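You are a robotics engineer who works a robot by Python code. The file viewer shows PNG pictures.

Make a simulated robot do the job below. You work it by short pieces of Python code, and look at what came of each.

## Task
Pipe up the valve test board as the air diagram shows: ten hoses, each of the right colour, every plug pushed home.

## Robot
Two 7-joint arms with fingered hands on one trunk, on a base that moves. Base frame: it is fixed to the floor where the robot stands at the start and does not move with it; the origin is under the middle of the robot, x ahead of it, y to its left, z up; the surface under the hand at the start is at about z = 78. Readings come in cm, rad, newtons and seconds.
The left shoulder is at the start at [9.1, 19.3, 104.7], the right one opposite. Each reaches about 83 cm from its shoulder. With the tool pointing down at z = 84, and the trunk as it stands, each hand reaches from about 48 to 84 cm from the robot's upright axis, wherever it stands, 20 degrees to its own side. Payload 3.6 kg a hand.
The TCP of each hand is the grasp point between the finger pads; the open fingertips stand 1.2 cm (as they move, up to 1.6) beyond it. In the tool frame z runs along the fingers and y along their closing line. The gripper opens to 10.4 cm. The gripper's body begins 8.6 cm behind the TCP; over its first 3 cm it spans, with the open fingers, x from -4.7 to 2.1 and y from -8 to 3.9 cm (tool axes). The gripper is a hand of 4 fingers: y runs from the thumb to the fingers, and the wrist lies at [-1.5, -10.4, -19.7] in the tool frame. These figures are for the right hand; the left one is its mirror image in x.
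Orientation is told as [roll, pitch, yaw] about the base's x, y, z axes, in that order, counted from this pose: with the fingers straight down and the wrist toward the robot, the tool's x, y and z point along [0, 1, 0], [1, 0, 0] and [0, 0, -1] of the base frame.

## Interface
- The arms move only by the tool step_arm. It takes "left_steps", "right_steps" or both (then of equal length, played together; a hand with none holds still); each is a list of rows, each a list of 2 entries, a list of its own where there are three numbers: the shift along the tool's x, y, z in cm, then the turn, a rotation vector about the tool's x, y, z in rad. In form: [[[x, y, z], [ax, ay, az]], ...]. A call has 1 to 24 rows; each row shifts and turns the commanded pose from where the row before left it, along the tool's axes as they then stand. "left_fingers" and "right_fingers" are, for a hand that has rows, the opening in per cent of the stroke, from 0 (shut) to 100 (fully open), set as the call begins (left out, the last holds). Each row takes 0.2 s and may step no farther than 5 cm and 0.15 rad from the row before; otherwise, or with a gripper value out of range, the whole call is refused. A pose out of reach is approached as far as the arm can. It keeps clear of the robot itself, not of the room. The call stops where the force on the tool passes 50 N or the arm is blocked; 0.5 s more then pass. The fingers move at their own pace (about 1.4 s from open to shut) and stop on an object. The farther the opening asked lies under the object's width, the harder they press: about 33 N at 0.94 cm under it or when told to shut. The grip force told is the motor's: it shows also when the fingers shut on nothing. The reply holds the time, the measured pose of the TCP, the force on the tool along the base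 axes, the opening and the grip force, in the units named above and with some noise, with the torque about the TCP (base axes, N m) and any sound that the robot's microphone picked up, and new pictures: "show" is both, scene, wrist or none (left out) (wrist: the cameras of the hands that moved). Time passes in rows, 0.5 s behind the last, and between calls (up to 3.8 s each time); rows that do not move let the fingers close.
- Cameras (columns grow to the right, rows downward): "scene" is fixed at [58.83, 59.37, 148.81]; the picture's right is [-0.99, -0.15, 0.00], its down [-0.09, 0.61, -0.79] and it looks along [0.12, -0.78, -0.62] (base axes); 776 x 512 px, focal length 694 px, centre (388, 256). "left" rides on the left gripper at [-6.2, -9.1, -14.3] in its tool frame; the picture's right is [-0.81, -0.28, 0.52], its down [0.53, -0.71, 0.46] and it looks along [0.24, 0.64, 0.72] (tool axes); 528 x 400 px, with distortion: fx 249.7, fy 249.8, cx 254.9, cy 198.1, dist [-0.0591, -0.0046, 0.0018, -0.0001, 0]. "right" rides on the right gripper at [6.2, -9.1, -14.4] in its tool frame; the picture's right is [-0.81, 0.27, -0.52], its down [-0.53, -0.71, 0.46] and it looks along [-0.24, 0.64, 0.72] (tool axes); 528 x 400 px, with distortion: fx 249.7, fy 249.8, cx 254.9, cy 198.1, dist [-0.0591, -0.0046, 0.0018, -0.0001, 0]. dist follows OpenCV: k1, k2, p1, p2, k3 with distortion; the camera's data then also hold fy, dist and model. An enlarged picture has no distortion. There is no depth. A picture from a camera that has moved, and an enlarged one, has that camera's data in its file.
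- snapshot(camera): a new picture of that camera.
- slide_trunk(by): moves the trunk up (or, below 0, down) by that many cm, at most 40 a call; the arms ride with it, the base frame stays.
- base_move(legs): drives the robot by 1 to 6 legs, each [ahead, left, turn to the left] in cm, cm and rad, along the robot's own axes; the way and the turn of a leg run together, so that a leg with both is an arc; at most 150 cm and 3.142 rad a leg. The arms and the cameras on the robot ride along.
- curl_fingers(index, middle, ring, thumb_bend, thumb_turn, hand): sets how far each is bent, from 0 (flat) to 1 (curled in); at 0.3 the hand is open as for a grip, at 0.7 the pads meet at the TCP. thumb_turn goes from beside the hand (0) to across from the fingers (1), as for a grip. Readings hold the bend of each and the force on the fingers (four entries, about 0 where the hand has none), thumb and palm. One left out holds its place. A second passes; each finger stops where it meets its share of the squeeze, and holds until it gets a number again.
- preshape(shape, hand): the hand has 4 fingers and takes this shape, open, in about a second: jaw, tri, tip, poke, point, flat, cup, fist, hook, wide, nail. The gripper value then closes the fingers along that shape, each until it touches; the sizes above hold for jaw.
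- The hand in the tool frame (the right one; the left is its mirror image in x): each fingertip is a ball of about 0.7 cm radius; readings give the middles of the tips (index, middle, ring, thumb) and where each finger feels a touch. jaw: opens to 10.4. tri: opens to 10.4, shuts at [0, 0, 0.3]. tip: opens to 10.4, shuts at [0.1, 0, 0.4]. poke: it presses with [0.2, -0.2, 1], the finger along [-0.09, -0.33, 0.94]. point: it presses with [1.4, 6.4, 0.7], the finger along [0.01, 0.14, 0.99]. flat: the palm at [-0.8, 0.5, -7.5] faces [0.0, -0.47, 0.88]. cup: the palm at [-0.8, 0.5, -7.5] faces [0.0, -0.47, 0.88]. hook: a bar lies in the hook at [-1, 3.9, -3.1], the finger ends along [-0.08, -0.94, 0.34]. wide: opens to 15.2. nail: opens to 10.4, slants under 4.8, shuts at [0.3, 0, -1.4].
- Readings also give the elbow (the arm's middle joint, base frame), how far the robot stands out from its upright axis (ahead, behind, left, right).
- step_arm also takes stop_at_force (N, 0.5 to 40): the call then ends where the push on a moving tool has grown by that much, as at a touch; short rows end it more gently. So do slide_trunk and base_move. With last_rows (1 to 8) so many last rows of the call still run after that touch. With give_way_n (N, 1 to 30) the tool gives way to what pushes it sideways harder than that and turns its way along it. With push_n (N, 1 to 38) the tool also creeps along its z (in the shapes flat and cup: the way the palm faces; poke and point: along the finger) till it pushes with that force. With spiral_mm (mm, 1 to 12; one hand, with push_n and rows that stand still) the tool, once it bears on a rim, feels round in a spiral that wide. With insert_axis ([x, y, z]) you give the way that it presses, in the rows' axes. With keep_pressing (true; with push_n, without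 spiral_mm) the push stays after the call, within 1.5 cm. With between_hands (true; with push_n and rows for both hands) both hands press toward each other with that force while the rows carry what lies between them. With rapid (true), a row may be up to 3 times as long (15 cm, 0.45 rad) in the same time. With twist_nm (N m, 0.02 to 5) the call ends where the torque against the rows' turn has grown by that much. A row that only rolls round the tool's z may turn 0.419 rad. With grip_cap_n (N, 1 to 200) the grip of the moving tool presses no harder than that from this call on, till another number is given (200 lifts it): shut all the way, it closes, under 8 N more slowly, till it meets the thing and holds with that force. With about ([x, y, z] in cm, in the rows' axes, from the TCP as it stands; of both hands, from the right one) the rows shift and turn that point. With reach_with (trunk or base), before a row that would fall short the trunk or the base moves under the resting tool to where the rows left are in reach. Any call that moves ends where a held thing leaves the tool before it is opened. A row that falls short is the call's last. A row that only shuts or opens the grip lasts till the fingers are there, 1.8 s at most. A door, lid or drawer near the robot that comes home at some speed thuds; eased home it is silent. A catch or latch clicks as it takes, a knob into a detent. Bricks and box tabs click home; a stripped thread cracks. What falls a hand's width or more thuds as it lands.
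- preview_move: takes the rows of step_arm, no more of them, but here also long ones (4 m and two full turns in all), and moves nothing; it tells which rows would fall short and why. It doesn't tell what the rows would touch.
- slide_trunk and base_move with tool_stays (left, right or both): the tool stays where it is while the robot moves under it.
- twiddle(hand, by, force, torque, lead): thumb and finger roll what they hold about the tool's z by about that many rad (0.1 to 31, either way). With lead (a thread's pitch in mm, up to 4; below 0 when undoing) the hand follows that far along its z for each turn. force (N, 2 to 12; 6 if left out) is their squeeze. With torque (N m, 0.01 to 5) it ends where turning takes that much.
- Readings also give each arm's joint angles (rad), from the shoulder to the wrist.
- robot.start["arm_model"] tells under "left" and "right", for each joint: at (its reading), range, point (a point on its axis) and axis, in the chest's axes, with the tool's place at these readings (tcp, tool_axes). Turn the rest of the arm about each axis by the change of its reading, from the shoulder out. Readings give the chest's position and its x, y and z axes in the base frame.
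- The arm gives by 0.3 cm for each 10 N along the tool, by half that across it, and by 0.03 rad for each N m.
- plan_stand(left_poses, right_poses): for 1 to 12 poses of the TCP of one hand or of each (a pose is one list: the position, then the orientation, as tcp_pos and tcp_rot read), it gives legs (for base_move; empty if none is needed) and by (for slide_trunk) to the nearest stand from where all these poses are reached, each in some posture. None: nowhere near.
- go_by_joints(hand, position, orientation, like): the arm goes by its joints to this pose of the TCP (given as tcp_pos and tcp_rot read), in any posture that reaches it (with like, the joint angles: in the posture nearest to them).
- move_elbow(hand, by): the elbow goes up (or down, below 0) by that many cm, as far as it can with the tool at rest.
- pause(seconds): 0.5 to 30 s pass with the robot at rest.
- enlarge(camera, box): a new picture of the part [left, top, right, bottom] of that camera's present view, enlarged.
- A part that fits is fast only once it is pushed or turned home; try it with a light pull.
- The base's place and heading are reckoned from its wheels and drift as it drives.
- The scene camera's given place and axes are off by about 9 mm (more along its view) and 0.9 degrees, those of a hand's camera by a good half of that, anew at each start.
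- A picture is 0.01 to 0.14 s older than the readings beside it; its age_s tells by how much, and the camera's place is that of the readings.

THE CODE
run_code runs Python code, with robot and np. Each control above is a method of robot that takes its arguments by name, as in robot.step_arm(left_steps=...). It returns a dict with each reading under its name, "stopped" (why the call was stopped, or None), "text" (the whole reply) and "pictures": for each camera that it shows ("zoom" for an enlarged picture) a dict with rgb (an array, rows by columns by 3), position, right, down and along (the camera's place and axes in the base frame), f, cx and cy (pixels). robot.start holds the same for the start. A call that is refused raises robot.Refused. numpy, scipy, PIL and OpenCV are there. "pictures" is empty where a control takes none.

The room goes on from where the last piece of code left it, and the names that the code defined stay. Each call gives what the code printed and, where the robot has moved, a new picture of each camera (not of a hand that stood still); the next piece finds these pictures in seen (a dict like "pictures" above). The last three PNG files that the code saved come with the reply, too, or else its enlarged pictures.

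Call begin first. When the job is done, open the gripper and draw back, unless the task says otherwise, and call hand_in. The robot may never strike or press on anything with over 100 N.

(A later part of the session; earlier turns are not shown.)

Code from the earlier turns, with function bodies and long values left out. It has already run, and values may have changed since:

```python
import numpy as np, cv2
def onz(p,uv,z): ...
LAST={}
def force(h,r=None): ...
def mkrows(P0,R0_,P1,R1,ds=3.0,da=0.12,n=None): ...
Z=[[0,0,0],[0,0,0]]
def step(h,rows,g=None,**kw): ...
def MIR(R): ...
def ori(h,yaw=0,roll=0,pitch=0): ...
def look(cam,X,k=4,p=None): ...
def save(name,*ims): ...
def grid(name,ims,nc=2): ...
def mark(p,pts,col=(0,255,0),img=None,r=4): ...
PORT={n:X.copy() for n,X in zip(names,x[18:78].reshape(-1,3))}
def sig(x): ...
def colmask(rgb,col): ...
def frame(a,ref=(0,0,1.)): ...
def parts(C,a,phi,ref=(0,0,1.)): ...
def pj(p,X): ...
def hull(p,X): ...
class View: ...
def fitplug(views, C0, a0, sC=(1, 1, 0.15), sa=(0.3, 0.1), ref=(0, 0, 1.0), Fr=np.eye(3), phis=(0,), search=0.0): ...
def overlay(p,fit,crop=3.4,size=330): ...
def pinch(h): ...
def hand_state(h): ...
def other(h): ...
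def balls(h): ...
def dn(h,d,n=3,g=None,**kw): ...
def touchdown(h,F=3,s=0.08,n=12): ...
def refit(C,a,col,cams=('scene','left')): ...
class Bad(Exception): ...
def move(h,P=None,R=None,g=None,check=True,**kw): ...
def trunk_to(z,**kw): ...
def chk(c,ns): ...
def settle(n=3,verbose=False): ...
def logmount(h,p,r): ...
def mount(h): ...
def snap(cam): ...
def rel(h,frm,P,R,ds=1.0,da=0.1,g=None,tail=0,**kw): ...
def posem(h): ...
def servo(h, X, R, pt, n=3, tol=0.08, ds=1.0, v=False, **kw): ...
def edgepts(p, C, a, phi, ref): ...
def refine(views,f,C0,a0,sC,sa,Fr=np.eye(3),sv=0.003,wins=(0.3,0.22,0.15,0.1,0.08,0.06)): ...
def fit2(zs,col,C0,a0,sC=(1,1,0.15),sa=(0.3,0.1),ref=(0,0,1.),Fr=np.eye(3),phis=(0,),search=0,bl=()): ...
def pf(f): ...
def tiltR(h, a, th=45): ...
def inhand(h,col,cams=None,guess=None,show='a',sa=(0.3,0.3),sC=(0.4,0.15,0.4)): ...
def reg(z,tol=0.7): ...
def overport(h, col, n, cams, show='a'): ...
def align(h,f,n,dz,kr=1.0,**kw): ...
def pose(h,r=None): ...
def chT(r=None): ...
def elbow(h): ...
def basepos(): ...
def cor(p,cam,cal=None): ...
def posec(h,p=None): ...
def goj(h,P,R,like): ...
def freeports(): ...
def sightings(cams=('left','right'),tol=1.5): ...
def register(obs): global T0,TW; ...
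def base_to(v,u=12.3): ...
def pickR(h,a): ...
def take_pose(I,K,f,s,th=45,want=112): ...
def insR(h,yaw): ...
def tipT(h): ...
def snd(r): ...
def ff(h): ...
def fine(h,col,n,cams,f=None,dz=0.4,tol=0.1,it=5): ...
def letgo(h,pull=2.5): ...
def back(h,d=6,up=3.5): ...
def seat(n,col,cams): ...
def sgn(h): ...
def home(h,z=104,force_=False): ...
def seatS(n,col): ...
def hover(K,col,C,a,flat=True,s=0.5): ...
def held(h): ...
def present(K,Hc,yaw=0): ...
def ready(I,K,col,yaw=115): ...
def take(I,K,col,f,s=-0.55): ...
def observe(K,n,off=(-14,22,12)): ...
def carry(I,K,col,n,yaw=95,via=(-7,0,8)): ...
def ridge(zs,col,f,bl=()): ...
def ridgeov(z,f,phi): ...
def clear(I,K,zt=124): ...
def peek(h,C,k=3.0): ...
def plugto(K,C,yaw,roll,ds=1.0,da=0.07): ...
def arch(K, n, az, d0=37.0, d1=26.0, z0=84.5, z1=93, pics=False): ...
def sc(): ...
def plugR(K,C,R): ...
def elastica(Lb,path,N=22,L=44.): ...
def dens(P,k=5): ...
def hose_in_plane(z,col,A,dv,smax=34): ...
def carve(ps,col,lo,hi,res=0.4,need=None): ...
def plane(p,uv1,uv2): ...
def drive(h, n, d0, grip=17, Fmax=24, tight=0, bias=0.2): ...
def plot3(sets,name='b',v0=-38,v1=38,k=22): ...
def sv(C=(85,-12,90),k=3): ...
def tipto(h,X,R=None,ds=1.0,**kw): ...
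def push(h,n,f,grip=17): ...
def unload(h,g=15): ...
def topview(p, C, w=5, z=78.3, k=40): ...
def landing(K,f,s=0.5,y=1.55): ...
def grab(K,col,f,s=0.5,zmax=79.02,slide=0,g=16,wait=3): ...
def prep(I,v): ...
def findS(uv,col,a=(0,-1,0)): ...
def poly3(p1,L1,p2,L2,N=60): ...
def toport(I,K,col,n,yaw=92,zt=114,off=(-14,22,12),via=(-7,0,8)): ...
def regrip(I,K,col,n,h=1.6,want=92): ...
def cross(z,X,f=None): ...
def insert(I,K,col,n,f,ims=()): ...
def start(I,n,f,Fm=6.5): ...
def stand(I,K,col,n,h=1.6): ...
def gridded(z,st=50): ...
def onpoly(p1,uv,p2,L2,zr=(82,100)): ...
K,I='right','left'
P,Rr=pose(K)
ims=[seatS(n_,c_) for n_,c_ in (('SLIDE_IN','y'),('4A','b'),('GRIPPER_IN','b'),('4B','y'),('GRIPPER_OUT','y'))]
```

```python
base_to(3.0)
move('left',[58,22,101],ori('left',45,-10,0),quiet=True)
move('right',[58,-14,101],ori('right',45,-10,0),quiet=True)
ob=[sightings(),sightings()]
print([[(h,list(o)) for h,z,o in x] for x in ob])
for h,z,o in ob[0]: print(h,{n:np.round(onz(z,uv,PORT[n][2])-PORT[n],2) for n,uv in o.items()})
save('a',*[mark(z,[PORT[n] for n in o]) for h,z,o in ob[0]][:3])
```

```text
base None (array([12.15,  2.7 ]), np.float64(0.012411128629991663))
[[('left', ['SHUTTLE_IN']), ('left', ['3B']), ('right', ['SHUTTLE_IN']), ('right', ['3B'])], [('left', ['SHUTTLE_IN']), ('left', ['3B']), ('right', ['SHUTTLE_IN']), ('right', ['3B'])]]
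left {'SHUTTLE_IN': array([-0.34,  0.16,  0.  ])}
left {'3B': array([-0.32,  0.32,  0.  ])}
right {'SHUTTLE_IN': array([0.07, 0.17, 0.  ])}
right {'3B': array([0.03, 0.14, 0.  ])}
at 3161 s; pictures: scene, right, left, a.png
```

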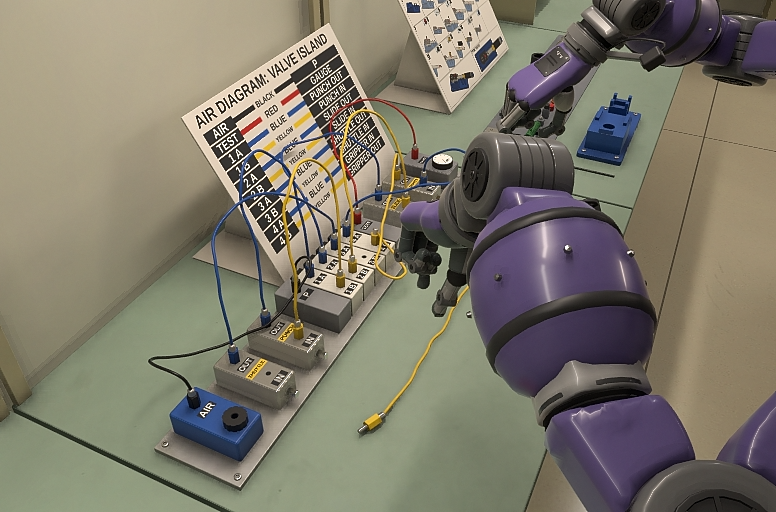

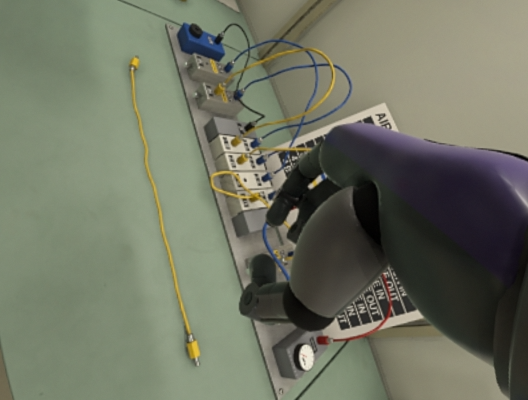

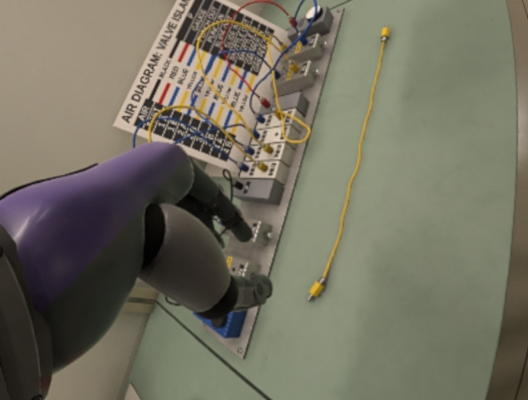

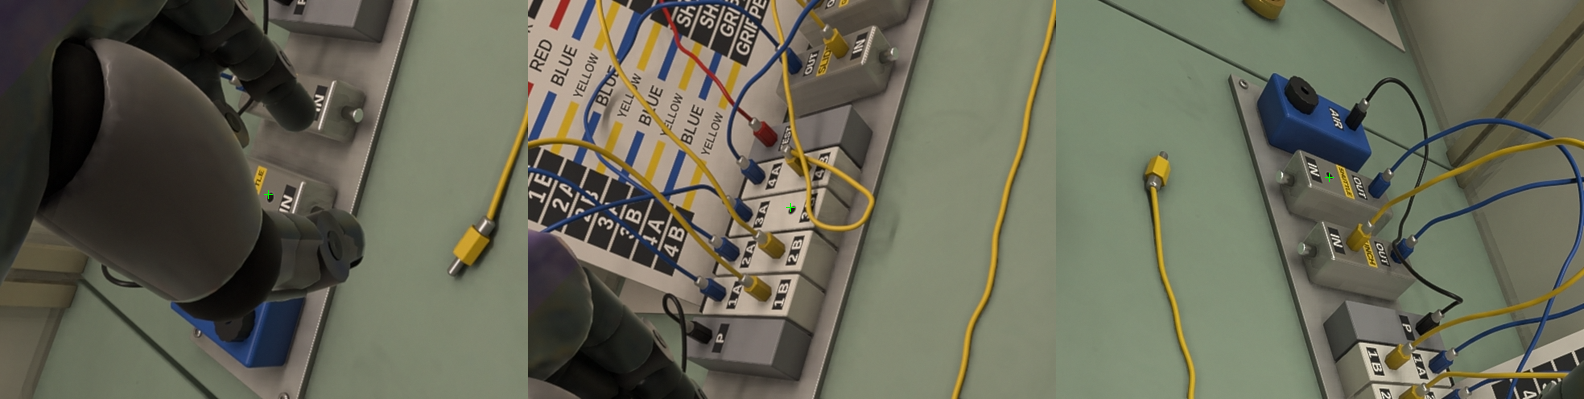

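```python
register(ob)
K,I='right','left';col='y'
trunk_to(124,tool_stays='both')
z=look(K,np.array([62.5,-24,78.6]),5)
g=fit2([z],col,np.array([62.5,-24,78.6]),(0,-1,0),sC=(1,1,.03),sa=(.5,.03),search=1.6);print(pf(g))
prep(I,-4)
f,i1=hover(K,col,g['C'],g['a'])
save('a',overlay(z,g,crop=4.5),*i1,landing(K,f))
```

```text
register [ 0.1  -0.15 -0.  ] rms 0.82 n [2, 2, 2, 2] view offs [0.5 0.3 0.4 0.1 0.5 0.3 0.4 0.1] base (array([12.26,  2.62]), np.float64(0.011651683888689535))
trunk [15.53, -2.22, 124.06] None
C [ 62.41 -24.16  78.6 ] a [-0.03 -1.    0.  ] phi 0.07 inl [54.] off [0.]
right at [ 62.82 -25.87  88.39] err 0.53 0.008 F [ 0.27 -0.55 -0.3 ] elb [ 27.04 -42.07 107.19] q [ 0.77  0.99 -0.57  1.92  0.64 -1.14  0.71]
right at [ 61.93 -26.07  80.07] err 0.51 0.003 F [-0.01 -0.32 -0.2 ] elb [ 25.96 -40.53 104.43] q [ 0.66  0.9  -0.62  1.77  0.48 -0.96  0.72]
plug C [ 62.6  -24.06  78.6 ] a [-0.02 -1.   -0.  ] phi -0.03 inl [50.] off [0.]
at 3169 s; pictures: scene, right, left, a.png
```

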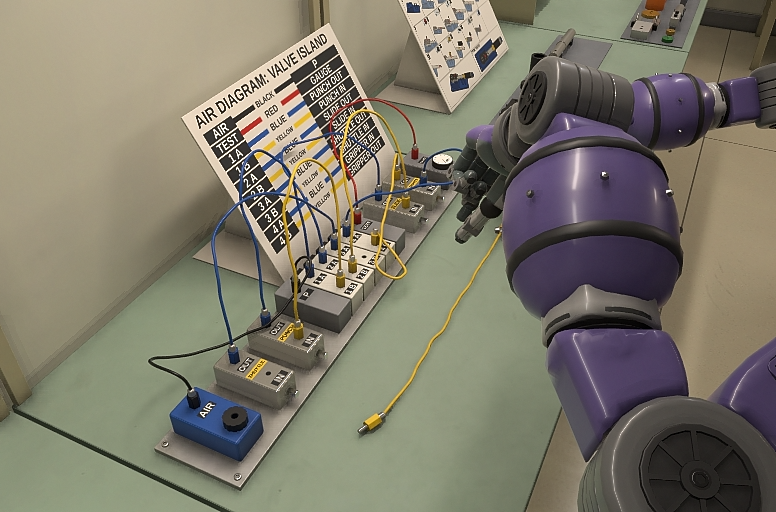

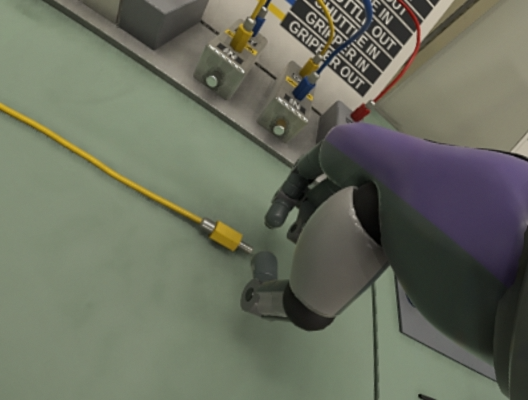

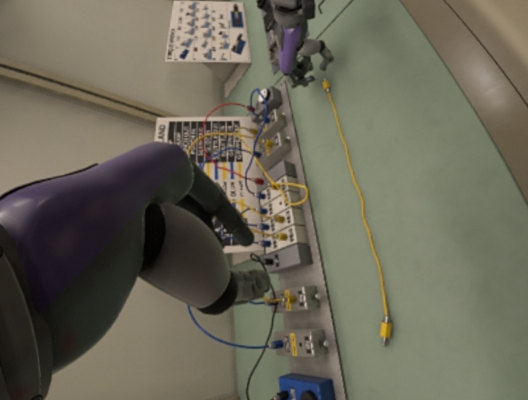

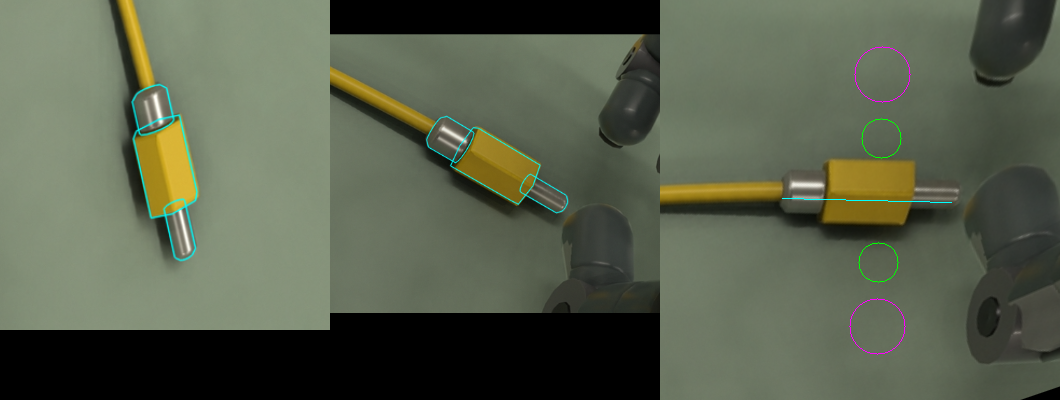

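```python
f,i2=grab(K,col,f)
present(K,(60,-8,93))
f,i3=ready(I,K,col)
save('a',*i2,*i3)
```

```text
down [-0.1   0.04  0.33] closed [-0.11 -0.03  0.27] z 78.87 (5.8, 4.3) None
held (3.8, 3.3) [0.27, 1.22, -1.36] [0.18, -1.28, -1.53]
inhand C [ 0.95 -0.07 -1.33] a [-1.    0.05 -0.04] theta -92.5 tip [-1.35  0.05 -1.43] phi -0.52 [46.] [0.]
right at [60.08 -6.88 92.05] err 0.21 0.007 F [-0.12  0.07  0.1 ] elb [ 21.11 -30.25  95.05] q [ 0.41  0.45 -0.18  1.55  2.1  -0.77 -0.1 ]
left at [ 56.29  -6.54 100.37] err 0.20 0.003 F [ 0.45  0.24 -0.2 ] elb [ 41.24  35.79 108.78] q [ 1.36  0.53 -1.19  2.08  1.01 -0.89 -0.87]
inhand C [ 0.89 -0.01 -1.11] a [-0.99  0.03 -0.12] theta -97.1 tip [-1.4   0.06 -1.39] phi -0.38 [48. 38.] [0.   0.09]
at 3195 s; pictures: scene, right, left, a.png
```

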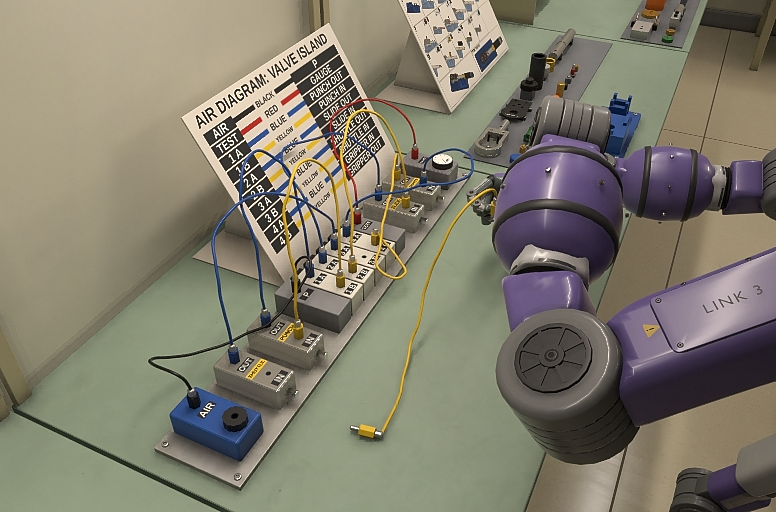

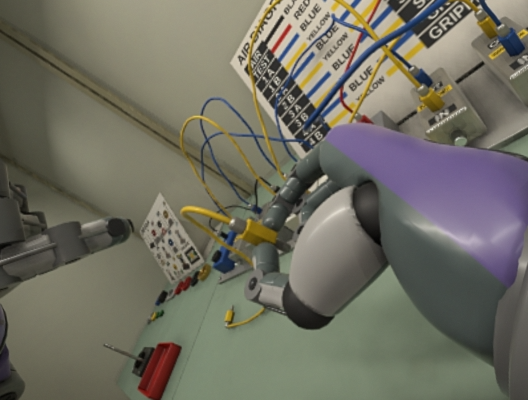

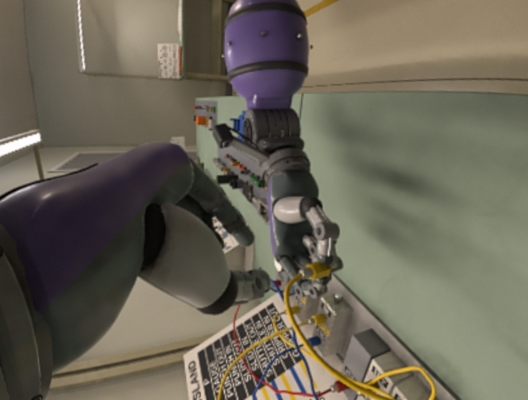

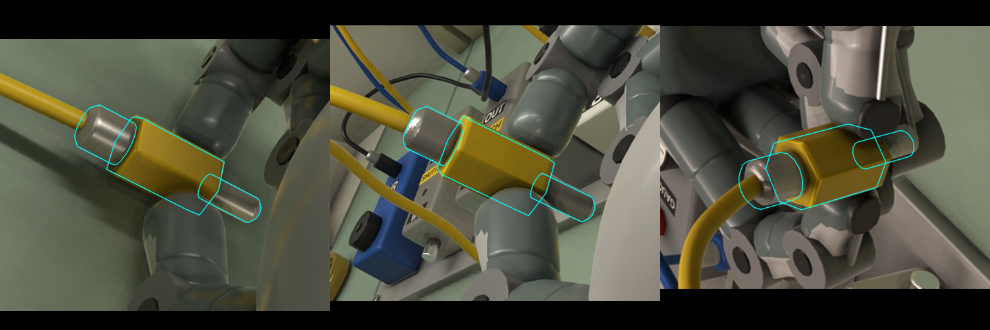

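```python
f,ims=take(I,K,col,f)
grid('a',ims,3)
```

```text
take angle 98
offset in tool [0.16 0.18 0.01] a [-0.74 -0.02  0.67] [44. 13.]
offset in tool [ 0.13  0.06 -0.11] a [-0.71  0.    0.71] [44. 18.]
offset in tool [ 0.03 -0.03 -0.13] a [-0.71 -0.    0.7 ] [44. 21.]
closed (4.6, 5.5) [-0.11, 1.19, 0.38] [0.02, -1.29, 0.32] K (4.2, 3.6)
inhand C [-0.39  0.04  0.67] a [-0.7   0.    0.71] theta 44.8 tip [-2.01  0.04  2.3 ] phi 0.09 [40. 28.] [0.   0.03]
at 3206 s; pictures: scene, right, left, a.png
```

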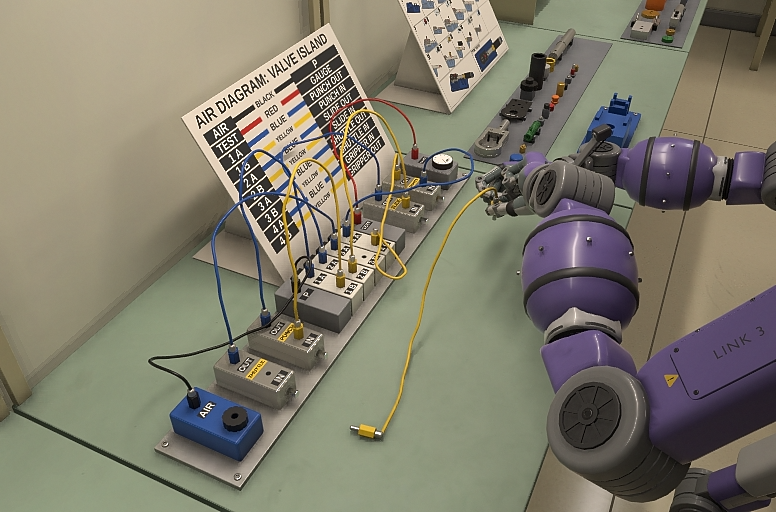

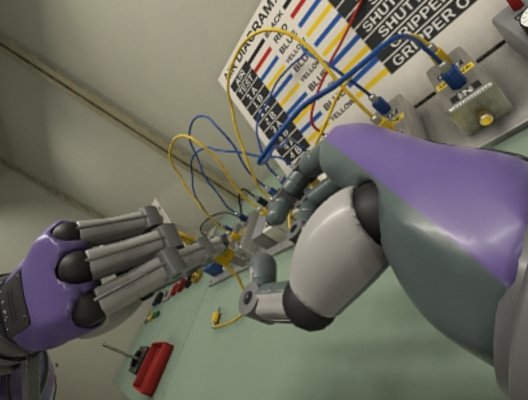

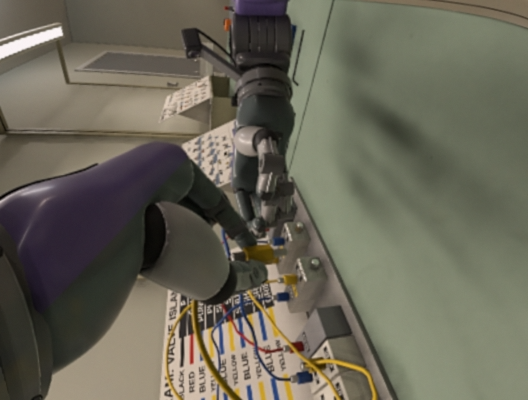

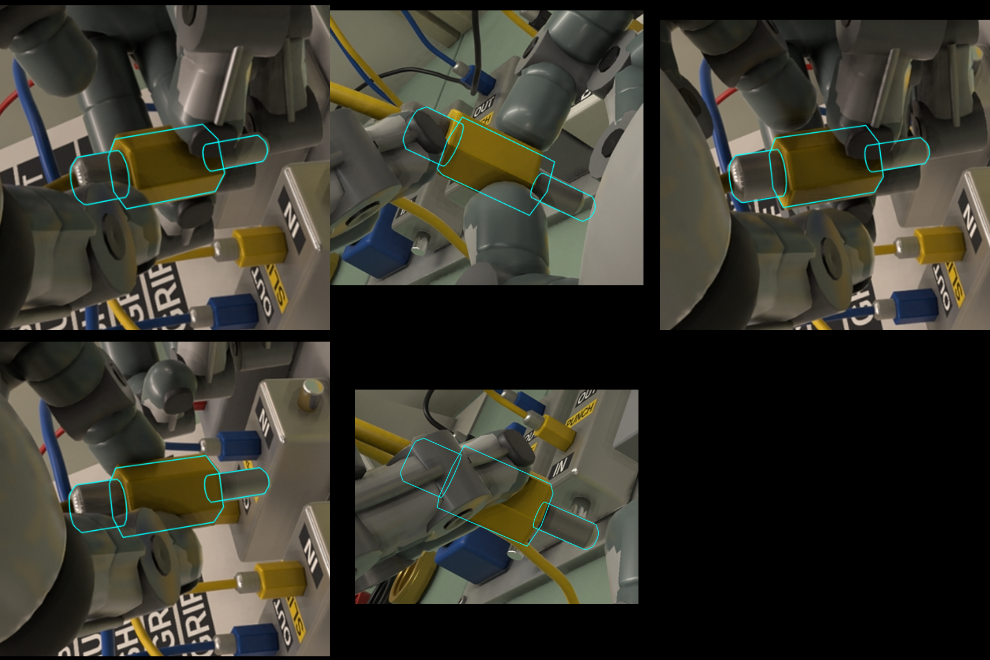

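```python
n='3B'
f,i1=toport(I,K,col,n,yaw=90,zt=114,off=(-16,22,12),via=(-6,0,8))
save('a',*i1);save('b',look(I,PORT[n]+[0,0,1],2.5),look(K,PORT[n]+[0,0,2],4))
```

```text
right at [ 60.47 -26.91  96.36] err 0.62 0.007 F [ 0.49 -0.58  0.2 ] elb [ 26.37 -42.09 106.2 ] q [ 0.67  0.95 -0.15  1.37  1.98 -1.23 -0.14]
right at [ 62.31 -23.54  94.59] err 0.09 0.010 F [-0.5   0.27  0.6 ] elb [ 20.49 -42.26 105.58] q [ 0.37  0.96 -0.06  1.86  1.75 -0.84 -2.08]
trunk [18.09, -3.04, 113.93] None
left at [78.18 -1.64 89.03] err 0.26 0.008 F [ 0.91 -0.25 -1.  ] elb [46.13 29.25 98.41] q [ 1.56  0.33 -1.02  1.48  0.9  -0.87 -0.9 ]
tip-port [-0.25  0.05  1.25] a [-0.01  0.01 -1.  ] inl [45. 33.] off [0.   0.11] reg [True, False] dP [-0.07 -0.1   0.06] HOLD [-0.47 -0.02  0.55] [-0.71 -0.01  0.7 ]
at 3224 s; pictures: scene, right, left, a.png, b.png
```

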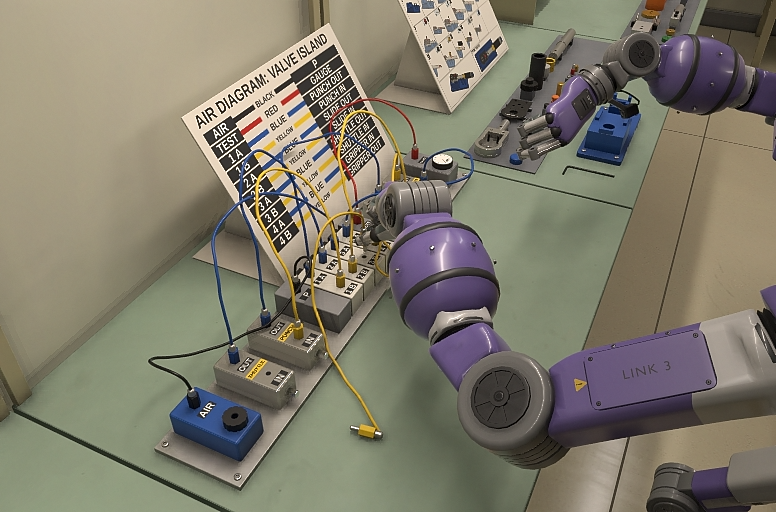

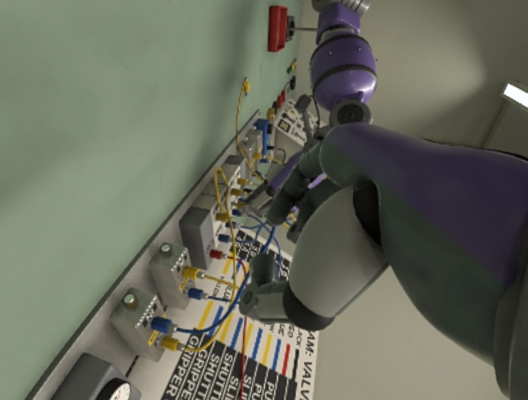

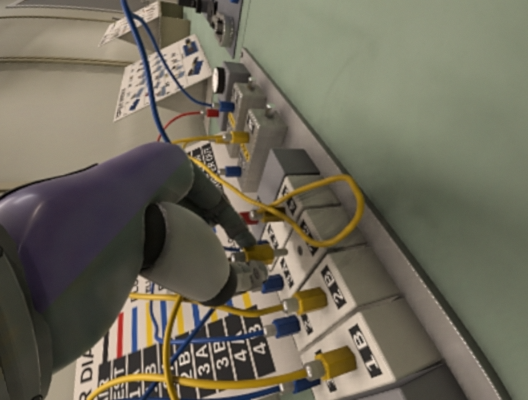

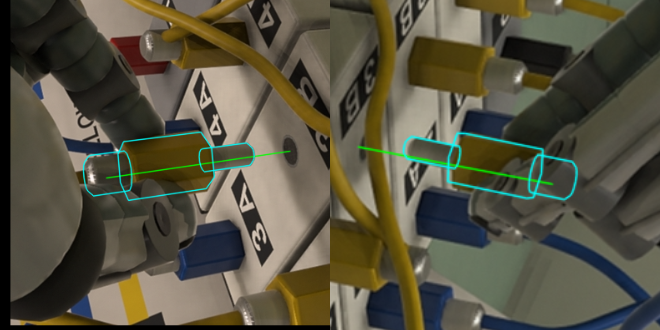

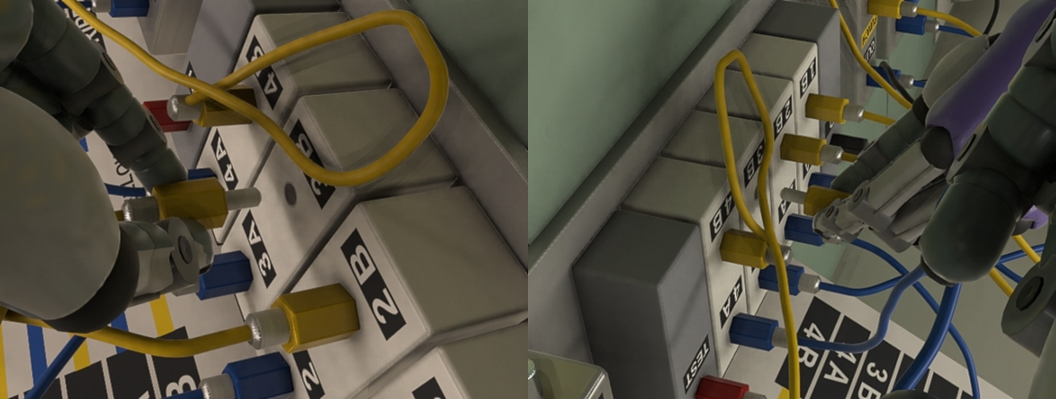

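```python
P,Rr=pose(K);move(K,P+[1,-2,6],ori(K,100,-52,0),quiet=True,stop_at_force=3)
f,i1=overport(I,col,n,[I,K],None)
save('a',*i1);save('b',look(K,PORT[n]+[0,0,2],4))
```

```text
tip-port [-0.26  0.06  1.24] a [-0.02  0.02 -1.  ] inl [45. 29.] off [0.   0.03] reg [True, False] dP [-0.07 -0.1   0.05] HOLD [-0.47 -0.    0.57] [-0.72 -0.03  0.7 ]
at 3228 s; pictures: scene, right, a.png, b.png
```

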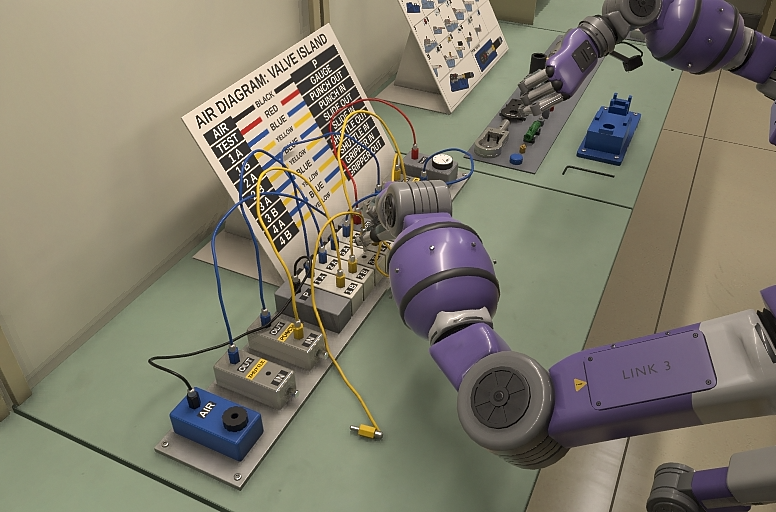

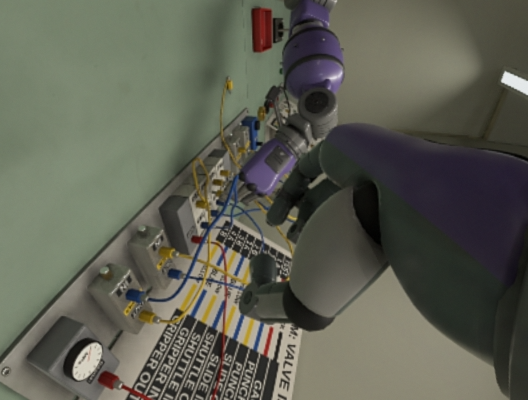

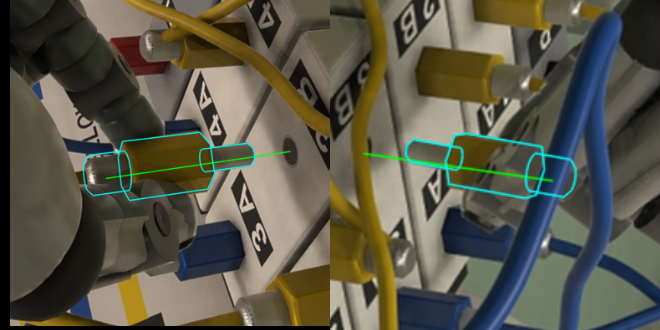

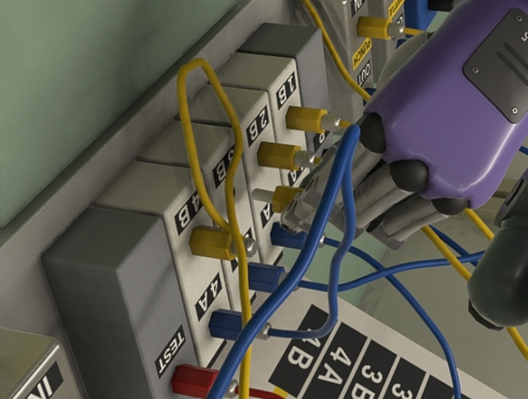

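```python
move(K,P+[-1,0,-2],ori(K,100,-55,0),quiet=True,stop_at_force=3)
f,i1=overport(I,col,n,[I,'scene'],None)
f2,i2=overport(I,col,n,[I,K],None)
save('a',*i1,*i2)
```

```text
tip-port [-0.21  0.09  1.24] a [-0.04  0.04 -1.  ] inl [45. 23.] off [0.   0.03] reg [True, True] dP [-0.07 -0.11  0.05] HOLD [-0.4   0.01  0.65] [-0.73 -0.05  0.68]
tip-port [-0.18  0.07  1.24] a [-0.02  0.03 -1.  ] inl [45. 34.] off [0.   0.03] reg [True, True] dP [-0.07 -0.11  0.05] HOLD [-0.42 -0.    0.62] [-0.71 -0.04  0.7 ]
at 3231 s; pictures: scene, right, a.png
```

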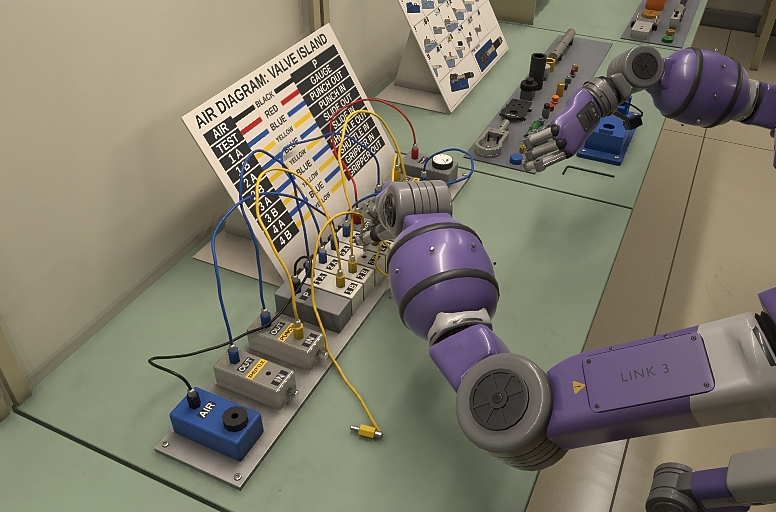

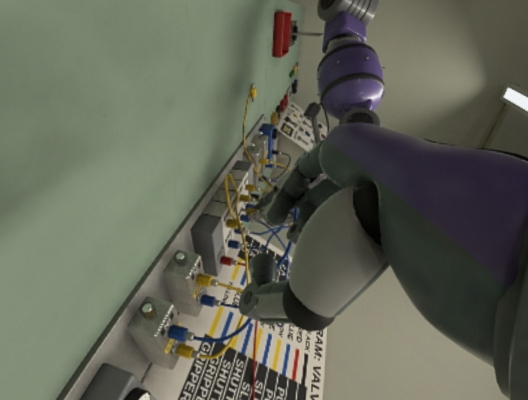

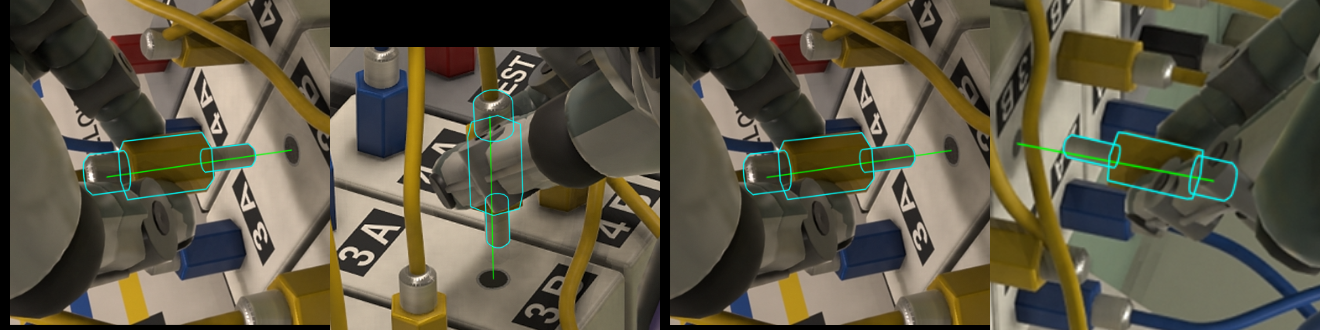

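```python
ims=insert(I,K,col,n,f2,i2)
save('a',*ims,seatS(n,col))
```

```text
tip-port [-0.03  0.14  0.27] a [-0.02  0.02 -1.  ] inl [41. 34.] off [0.   0.06] reg [True, True] dP [-0.03 -0.07  0.07] HOLD [-0.41  0.02  0.71] [-0.72 -0.02  0.7 ]
tip-port [ 0.06 -0.1   0.43] a [-0.   -0.01 -1.  ] inl [45. 32.] off [0.   0.03] reg [True, True] dP [-0.03 -0.05  0.03] HOLD [-0.43  0.06  0.67] [-0.7   0.01  0.71]
tip-port [ 0.02 -0.09  0.46] a [-0.   -0.01 -1.  ] inl [44. 32.] off [0.   0.03] reg [True, True] dP [-0.06 -0.1   0.07] HOLD [-0.43  0.05  0.69] [-0.7   0.01  0.71]
tip-port [-0.01 -0.03  0.46] a [-0.01  0.   -1.  ] inl [41. 32.] off [0.   0.02] reg [True, True] dP [-0.05 -0.08  0.05] HOLD [-0.43  0.04  0.65] [-0.71 -0.01  0.71]
enter -0.28:-0.3(0,-0) -0.12:-0.9(-0,0) 0.19:-0.6(1,-0) 0.24:-0.1(-0,-0) 0.48:1.4(0,-1)
drive 0.49:2.8(-0,1) 0.57:4.4(-0,0) 0.76:4.0(1,-0) 0.79:4.6(0,0) 0.94:6.5(0,-0) 0.97:7.9(-0,1) 0.87:8.8(-0,2) 0.92:10.6(-0,1) 1.00:12.3(0,1) 1.33:9.4(-1,1)* 1.36:10.9(0,1) 1.37:12.2(-1,1) 1.39:14.3(1,1) 1.41:15.0(1,1) 1.41:15.2(1,2) 1.48:16.3(1,2) 1.71:17.2(2,1) snap 1 [-0.23, 1.13, 0.36] [0.27, -1.01, 0.21]
seat 3B hex centre over the port [0.02 0.04 0.93] [27. 49.]
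seat (scene) 3B [-0.   -0.    0.94] [43.]
at 3259 s; pictures: scene, left, a.png
```

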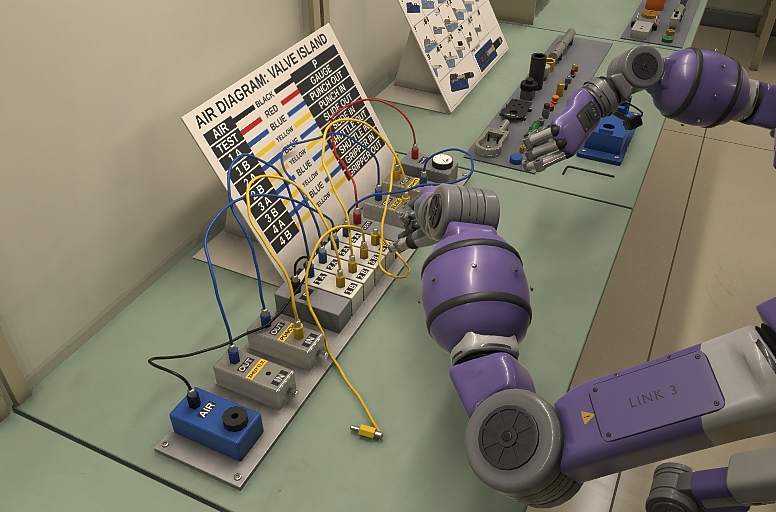

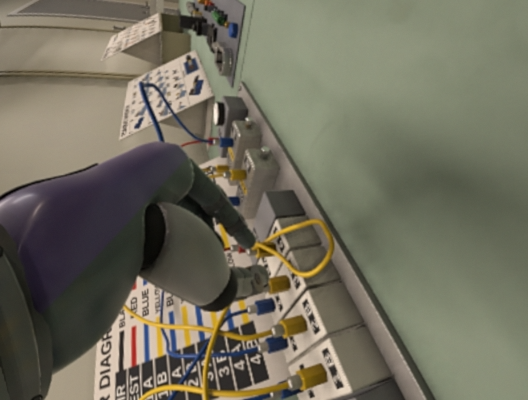

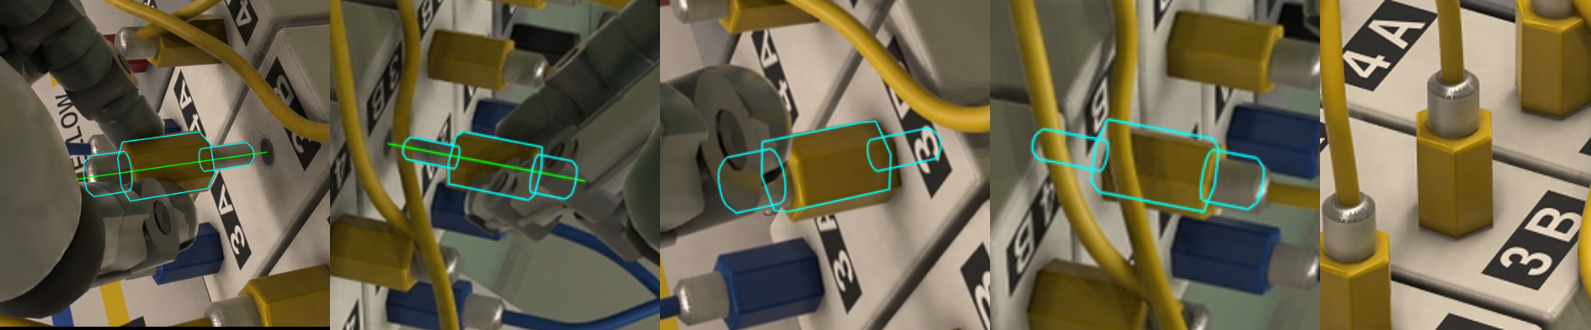

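```python
P,Rr=pose(I);move(I,[P[0]-8,P[1]+2,P[2]+8],None,ds=2,quiet=True,stop_at_force=3)
P,Rr=pose(K);move(K,[58,P[1],101],ori(K,65,-15,0),quiet=True)
move(I,[59,12,101],ori(I,60,-20,0),quiet=True)
trunk_to(124,tool_stays='both')
K,I='left','right';col='y'
g,im=findS((366,432),col,a=(0.95,0.3,0))
z=look('scene',g['C'],4.5);tv,px=topview(z,g['C'],w=8,k=30)
save('a',im,tv,z)
```

```text
trunk [15.39, -2.24, 124.3] None
scene C [64.19 25.37 78.6 ] a [0.99 0.14 0.  ] phi -0.03 inl [55.] off [0.]
at 3270 s; pictures: scene, right, left, a.png
```

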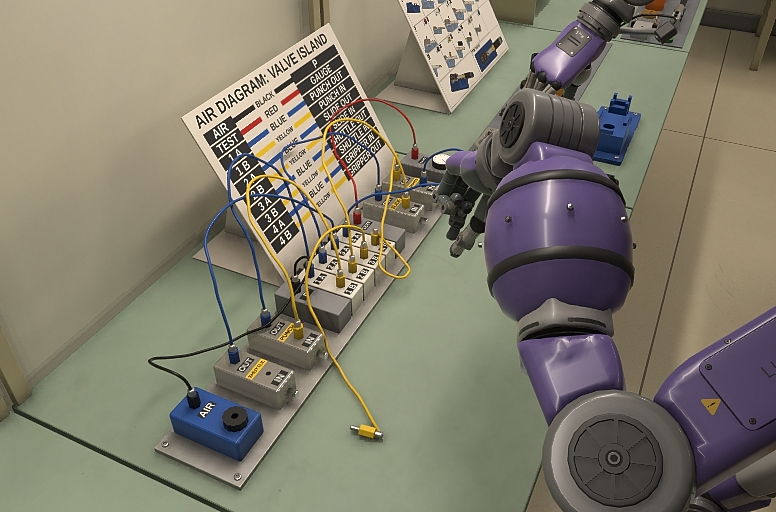

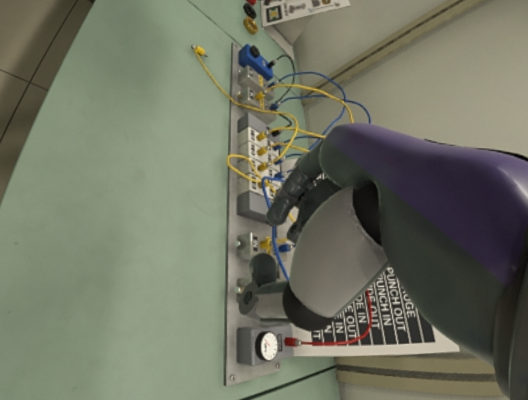

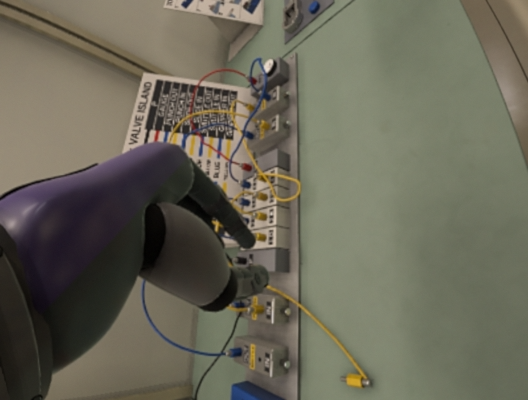

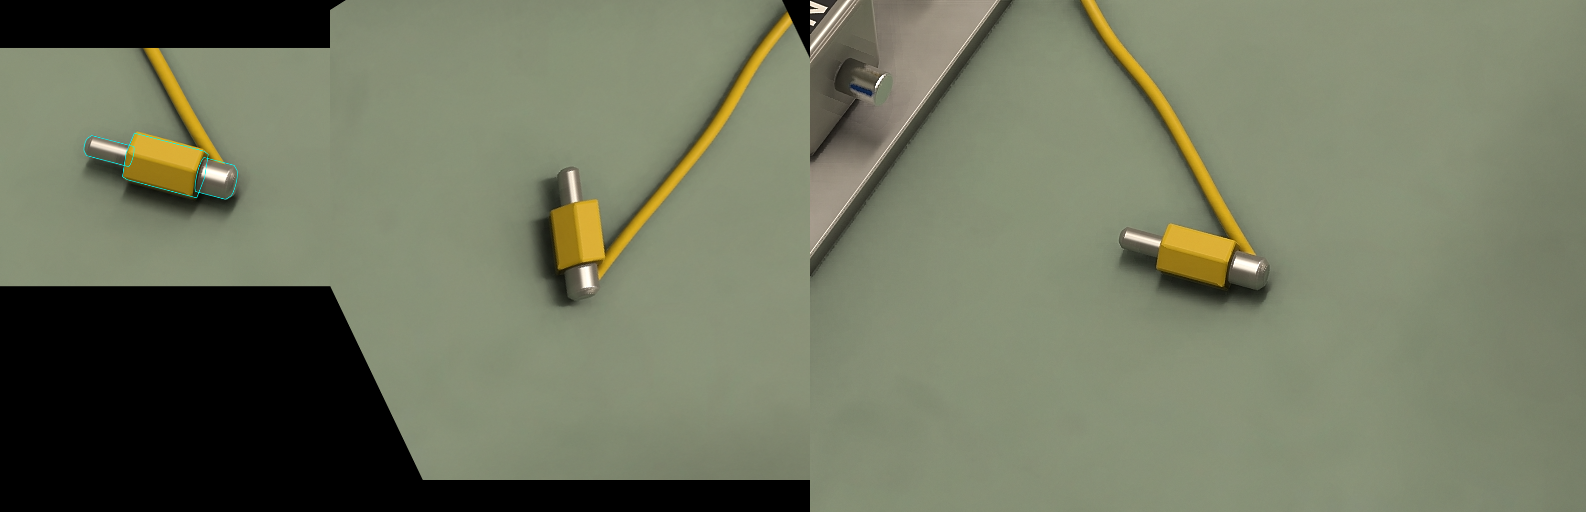

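```python
h='left';print(LAST[h+'_shape']);step(h,[Z]*6,g=0,grip_cap_n=3)
R=ori(h,0,0,0);ft=np.array(LAST[h+'_fingertips']);mid=(ft[0]+ft[3])/2;print(ft)
X0=np.array([66.3,24.05,78.85])
move(h,X0+[-3,0,13]-R@mid,R,ds=2,quiet=True)
servo(h,X0+[0,0,2.5],R,mid,n=2,stop_at_force=3)
z=look(h,g['C'],3);tv,px=topview(z,g['C'],w=5)
for du in (-.55,.55): cv2.circle(tv,px(X0+[du,0,0]),28,(0,255,0),1)
servo(h,X0+[0,0,0.3],R,mid,n=1,stop_at_force=2.5);touchdown(h,2.0);hand_state(h)
save('a',tv,look(h,g['C'],3))
```

```text
tip
[[-0.2   0.33  0.42]
 [ 0.81 -0.41 -5.3 ]
 [ 2.56 -0.57 -6.03]
 [ 0.04 -0.8   0.33]]
left pinch [66.39 23.94 78.89] w 0.01 gf 3.4 ff [0.0, 0.1, 0.0, 0.1, 0.0, 0.1] F [-1.24 -0.11  2.87] tips [-0.24, 0.31, 0.39] [-0.04, -0.66, 0.27]
at 3284 s; pictures: scene, left, a.png
```

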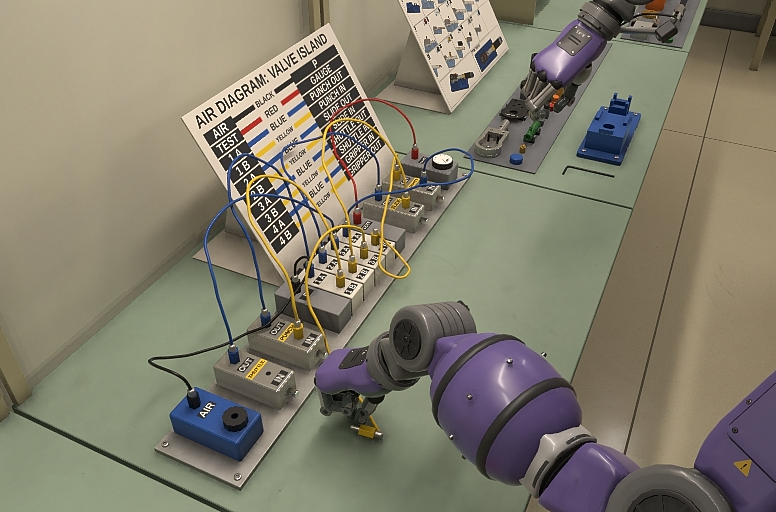

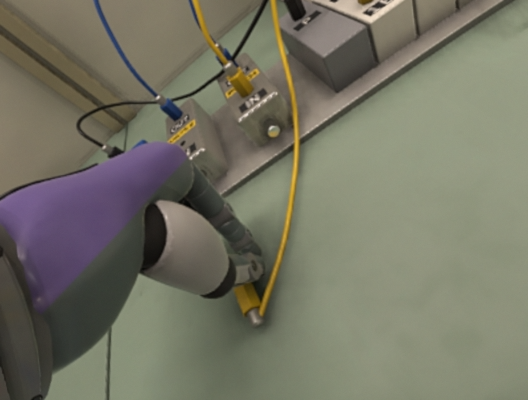

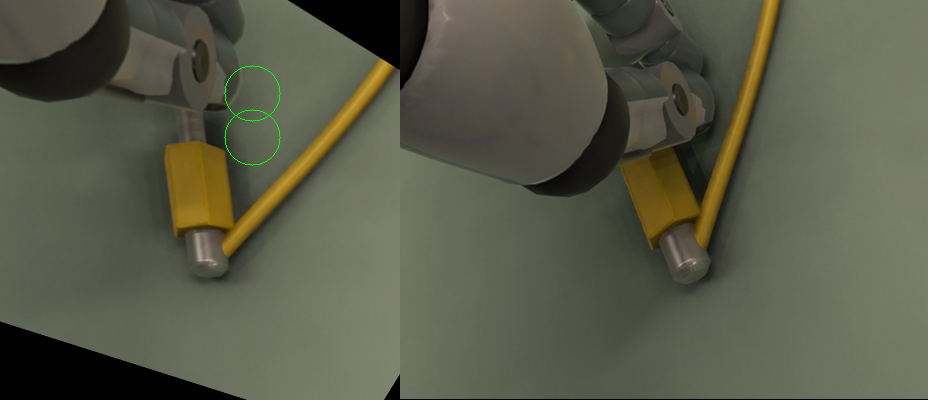

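```python
dn(h,(0,0,0.15),1);ims=[]
for T in ((65.8,25.3),(65.6,26.5),(64.9,27.4),(64.0,27.8)):
    p=pinch(h);d=np.array([T[0]+0.5-p[0],T[1]-p[1],0])
    r=step(h,mkrows(*pose(h),pose(h)[0]+d,pose(h)[1],ds=0.4),stop_at_force=3)
    ims.append(cv2.resize(look('scene',np.array([64,26,78.6]),9)['rgb'],None,fx=.5,fy=.5,interpolation=cv2.INTER_AREA))
    if r['stopped']: print(r['stopped']);break
dn(h,(0.4,-0.2,0.2),0);dn(h,(0,0,4),1)
z=look(h,np.array([63.5,26,78.6]),3)
save('a',*ims);save('b',z,topview(z,np.array([63.5,26,78.6]),w=5)[0])
```

```text
at 3290 s; pictures: scene, left, a.png, b.png
```

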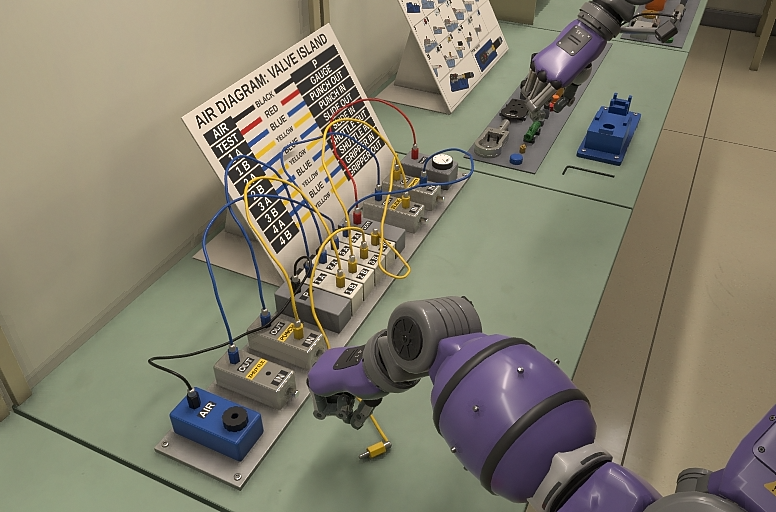

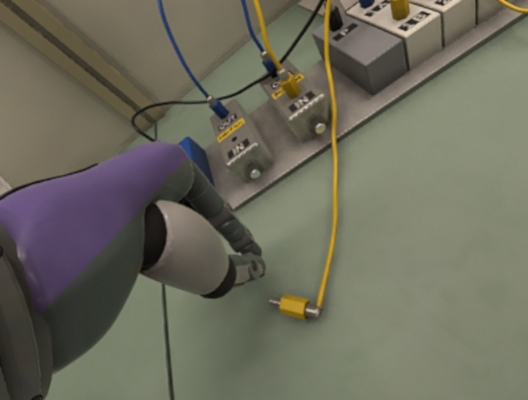

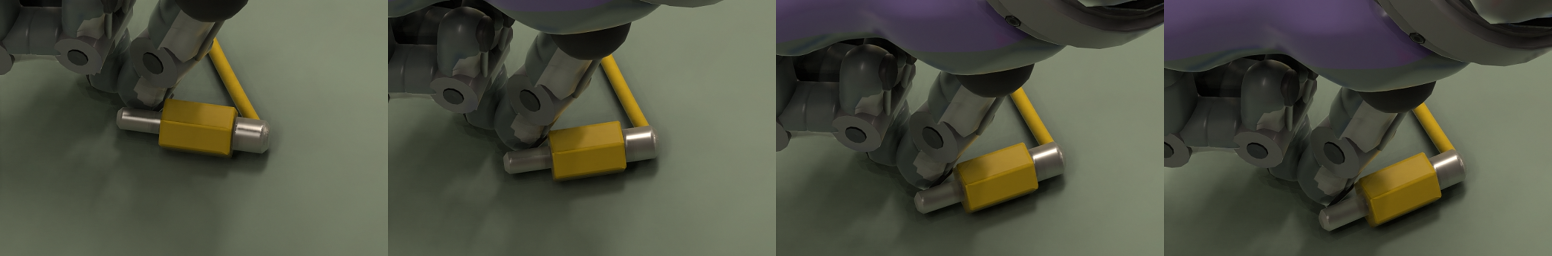

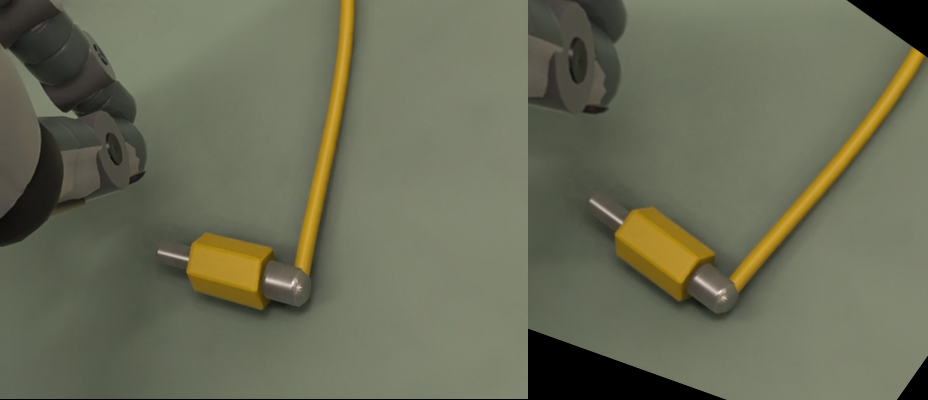

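```python
P,Rr=pose(K);move(K,P+[-2,0,6],Rr,quiet=True)
prep(I,18)
f,i1=hover(K,col,(62.1,27.6,78.6),(0.65,0.76,0))
save('a',*i1,landing(K,f))
```

```text
left at [63.37 28.97 80.13] err 0.25 0.006 F [ 0.12 -0.07  0.4 ] elb [ 28.93  44.01 105.48] q [ 0.85  0.86 -0.69  1.48  1.24 -0.85 -0.48]
plug C [62.07 27.58 78.6 ] a [0.59 0.81 0.  ] phi 0.07 inl [51.] off [0.]
at 3303 s; pictures: scene, right, left, a.png
```

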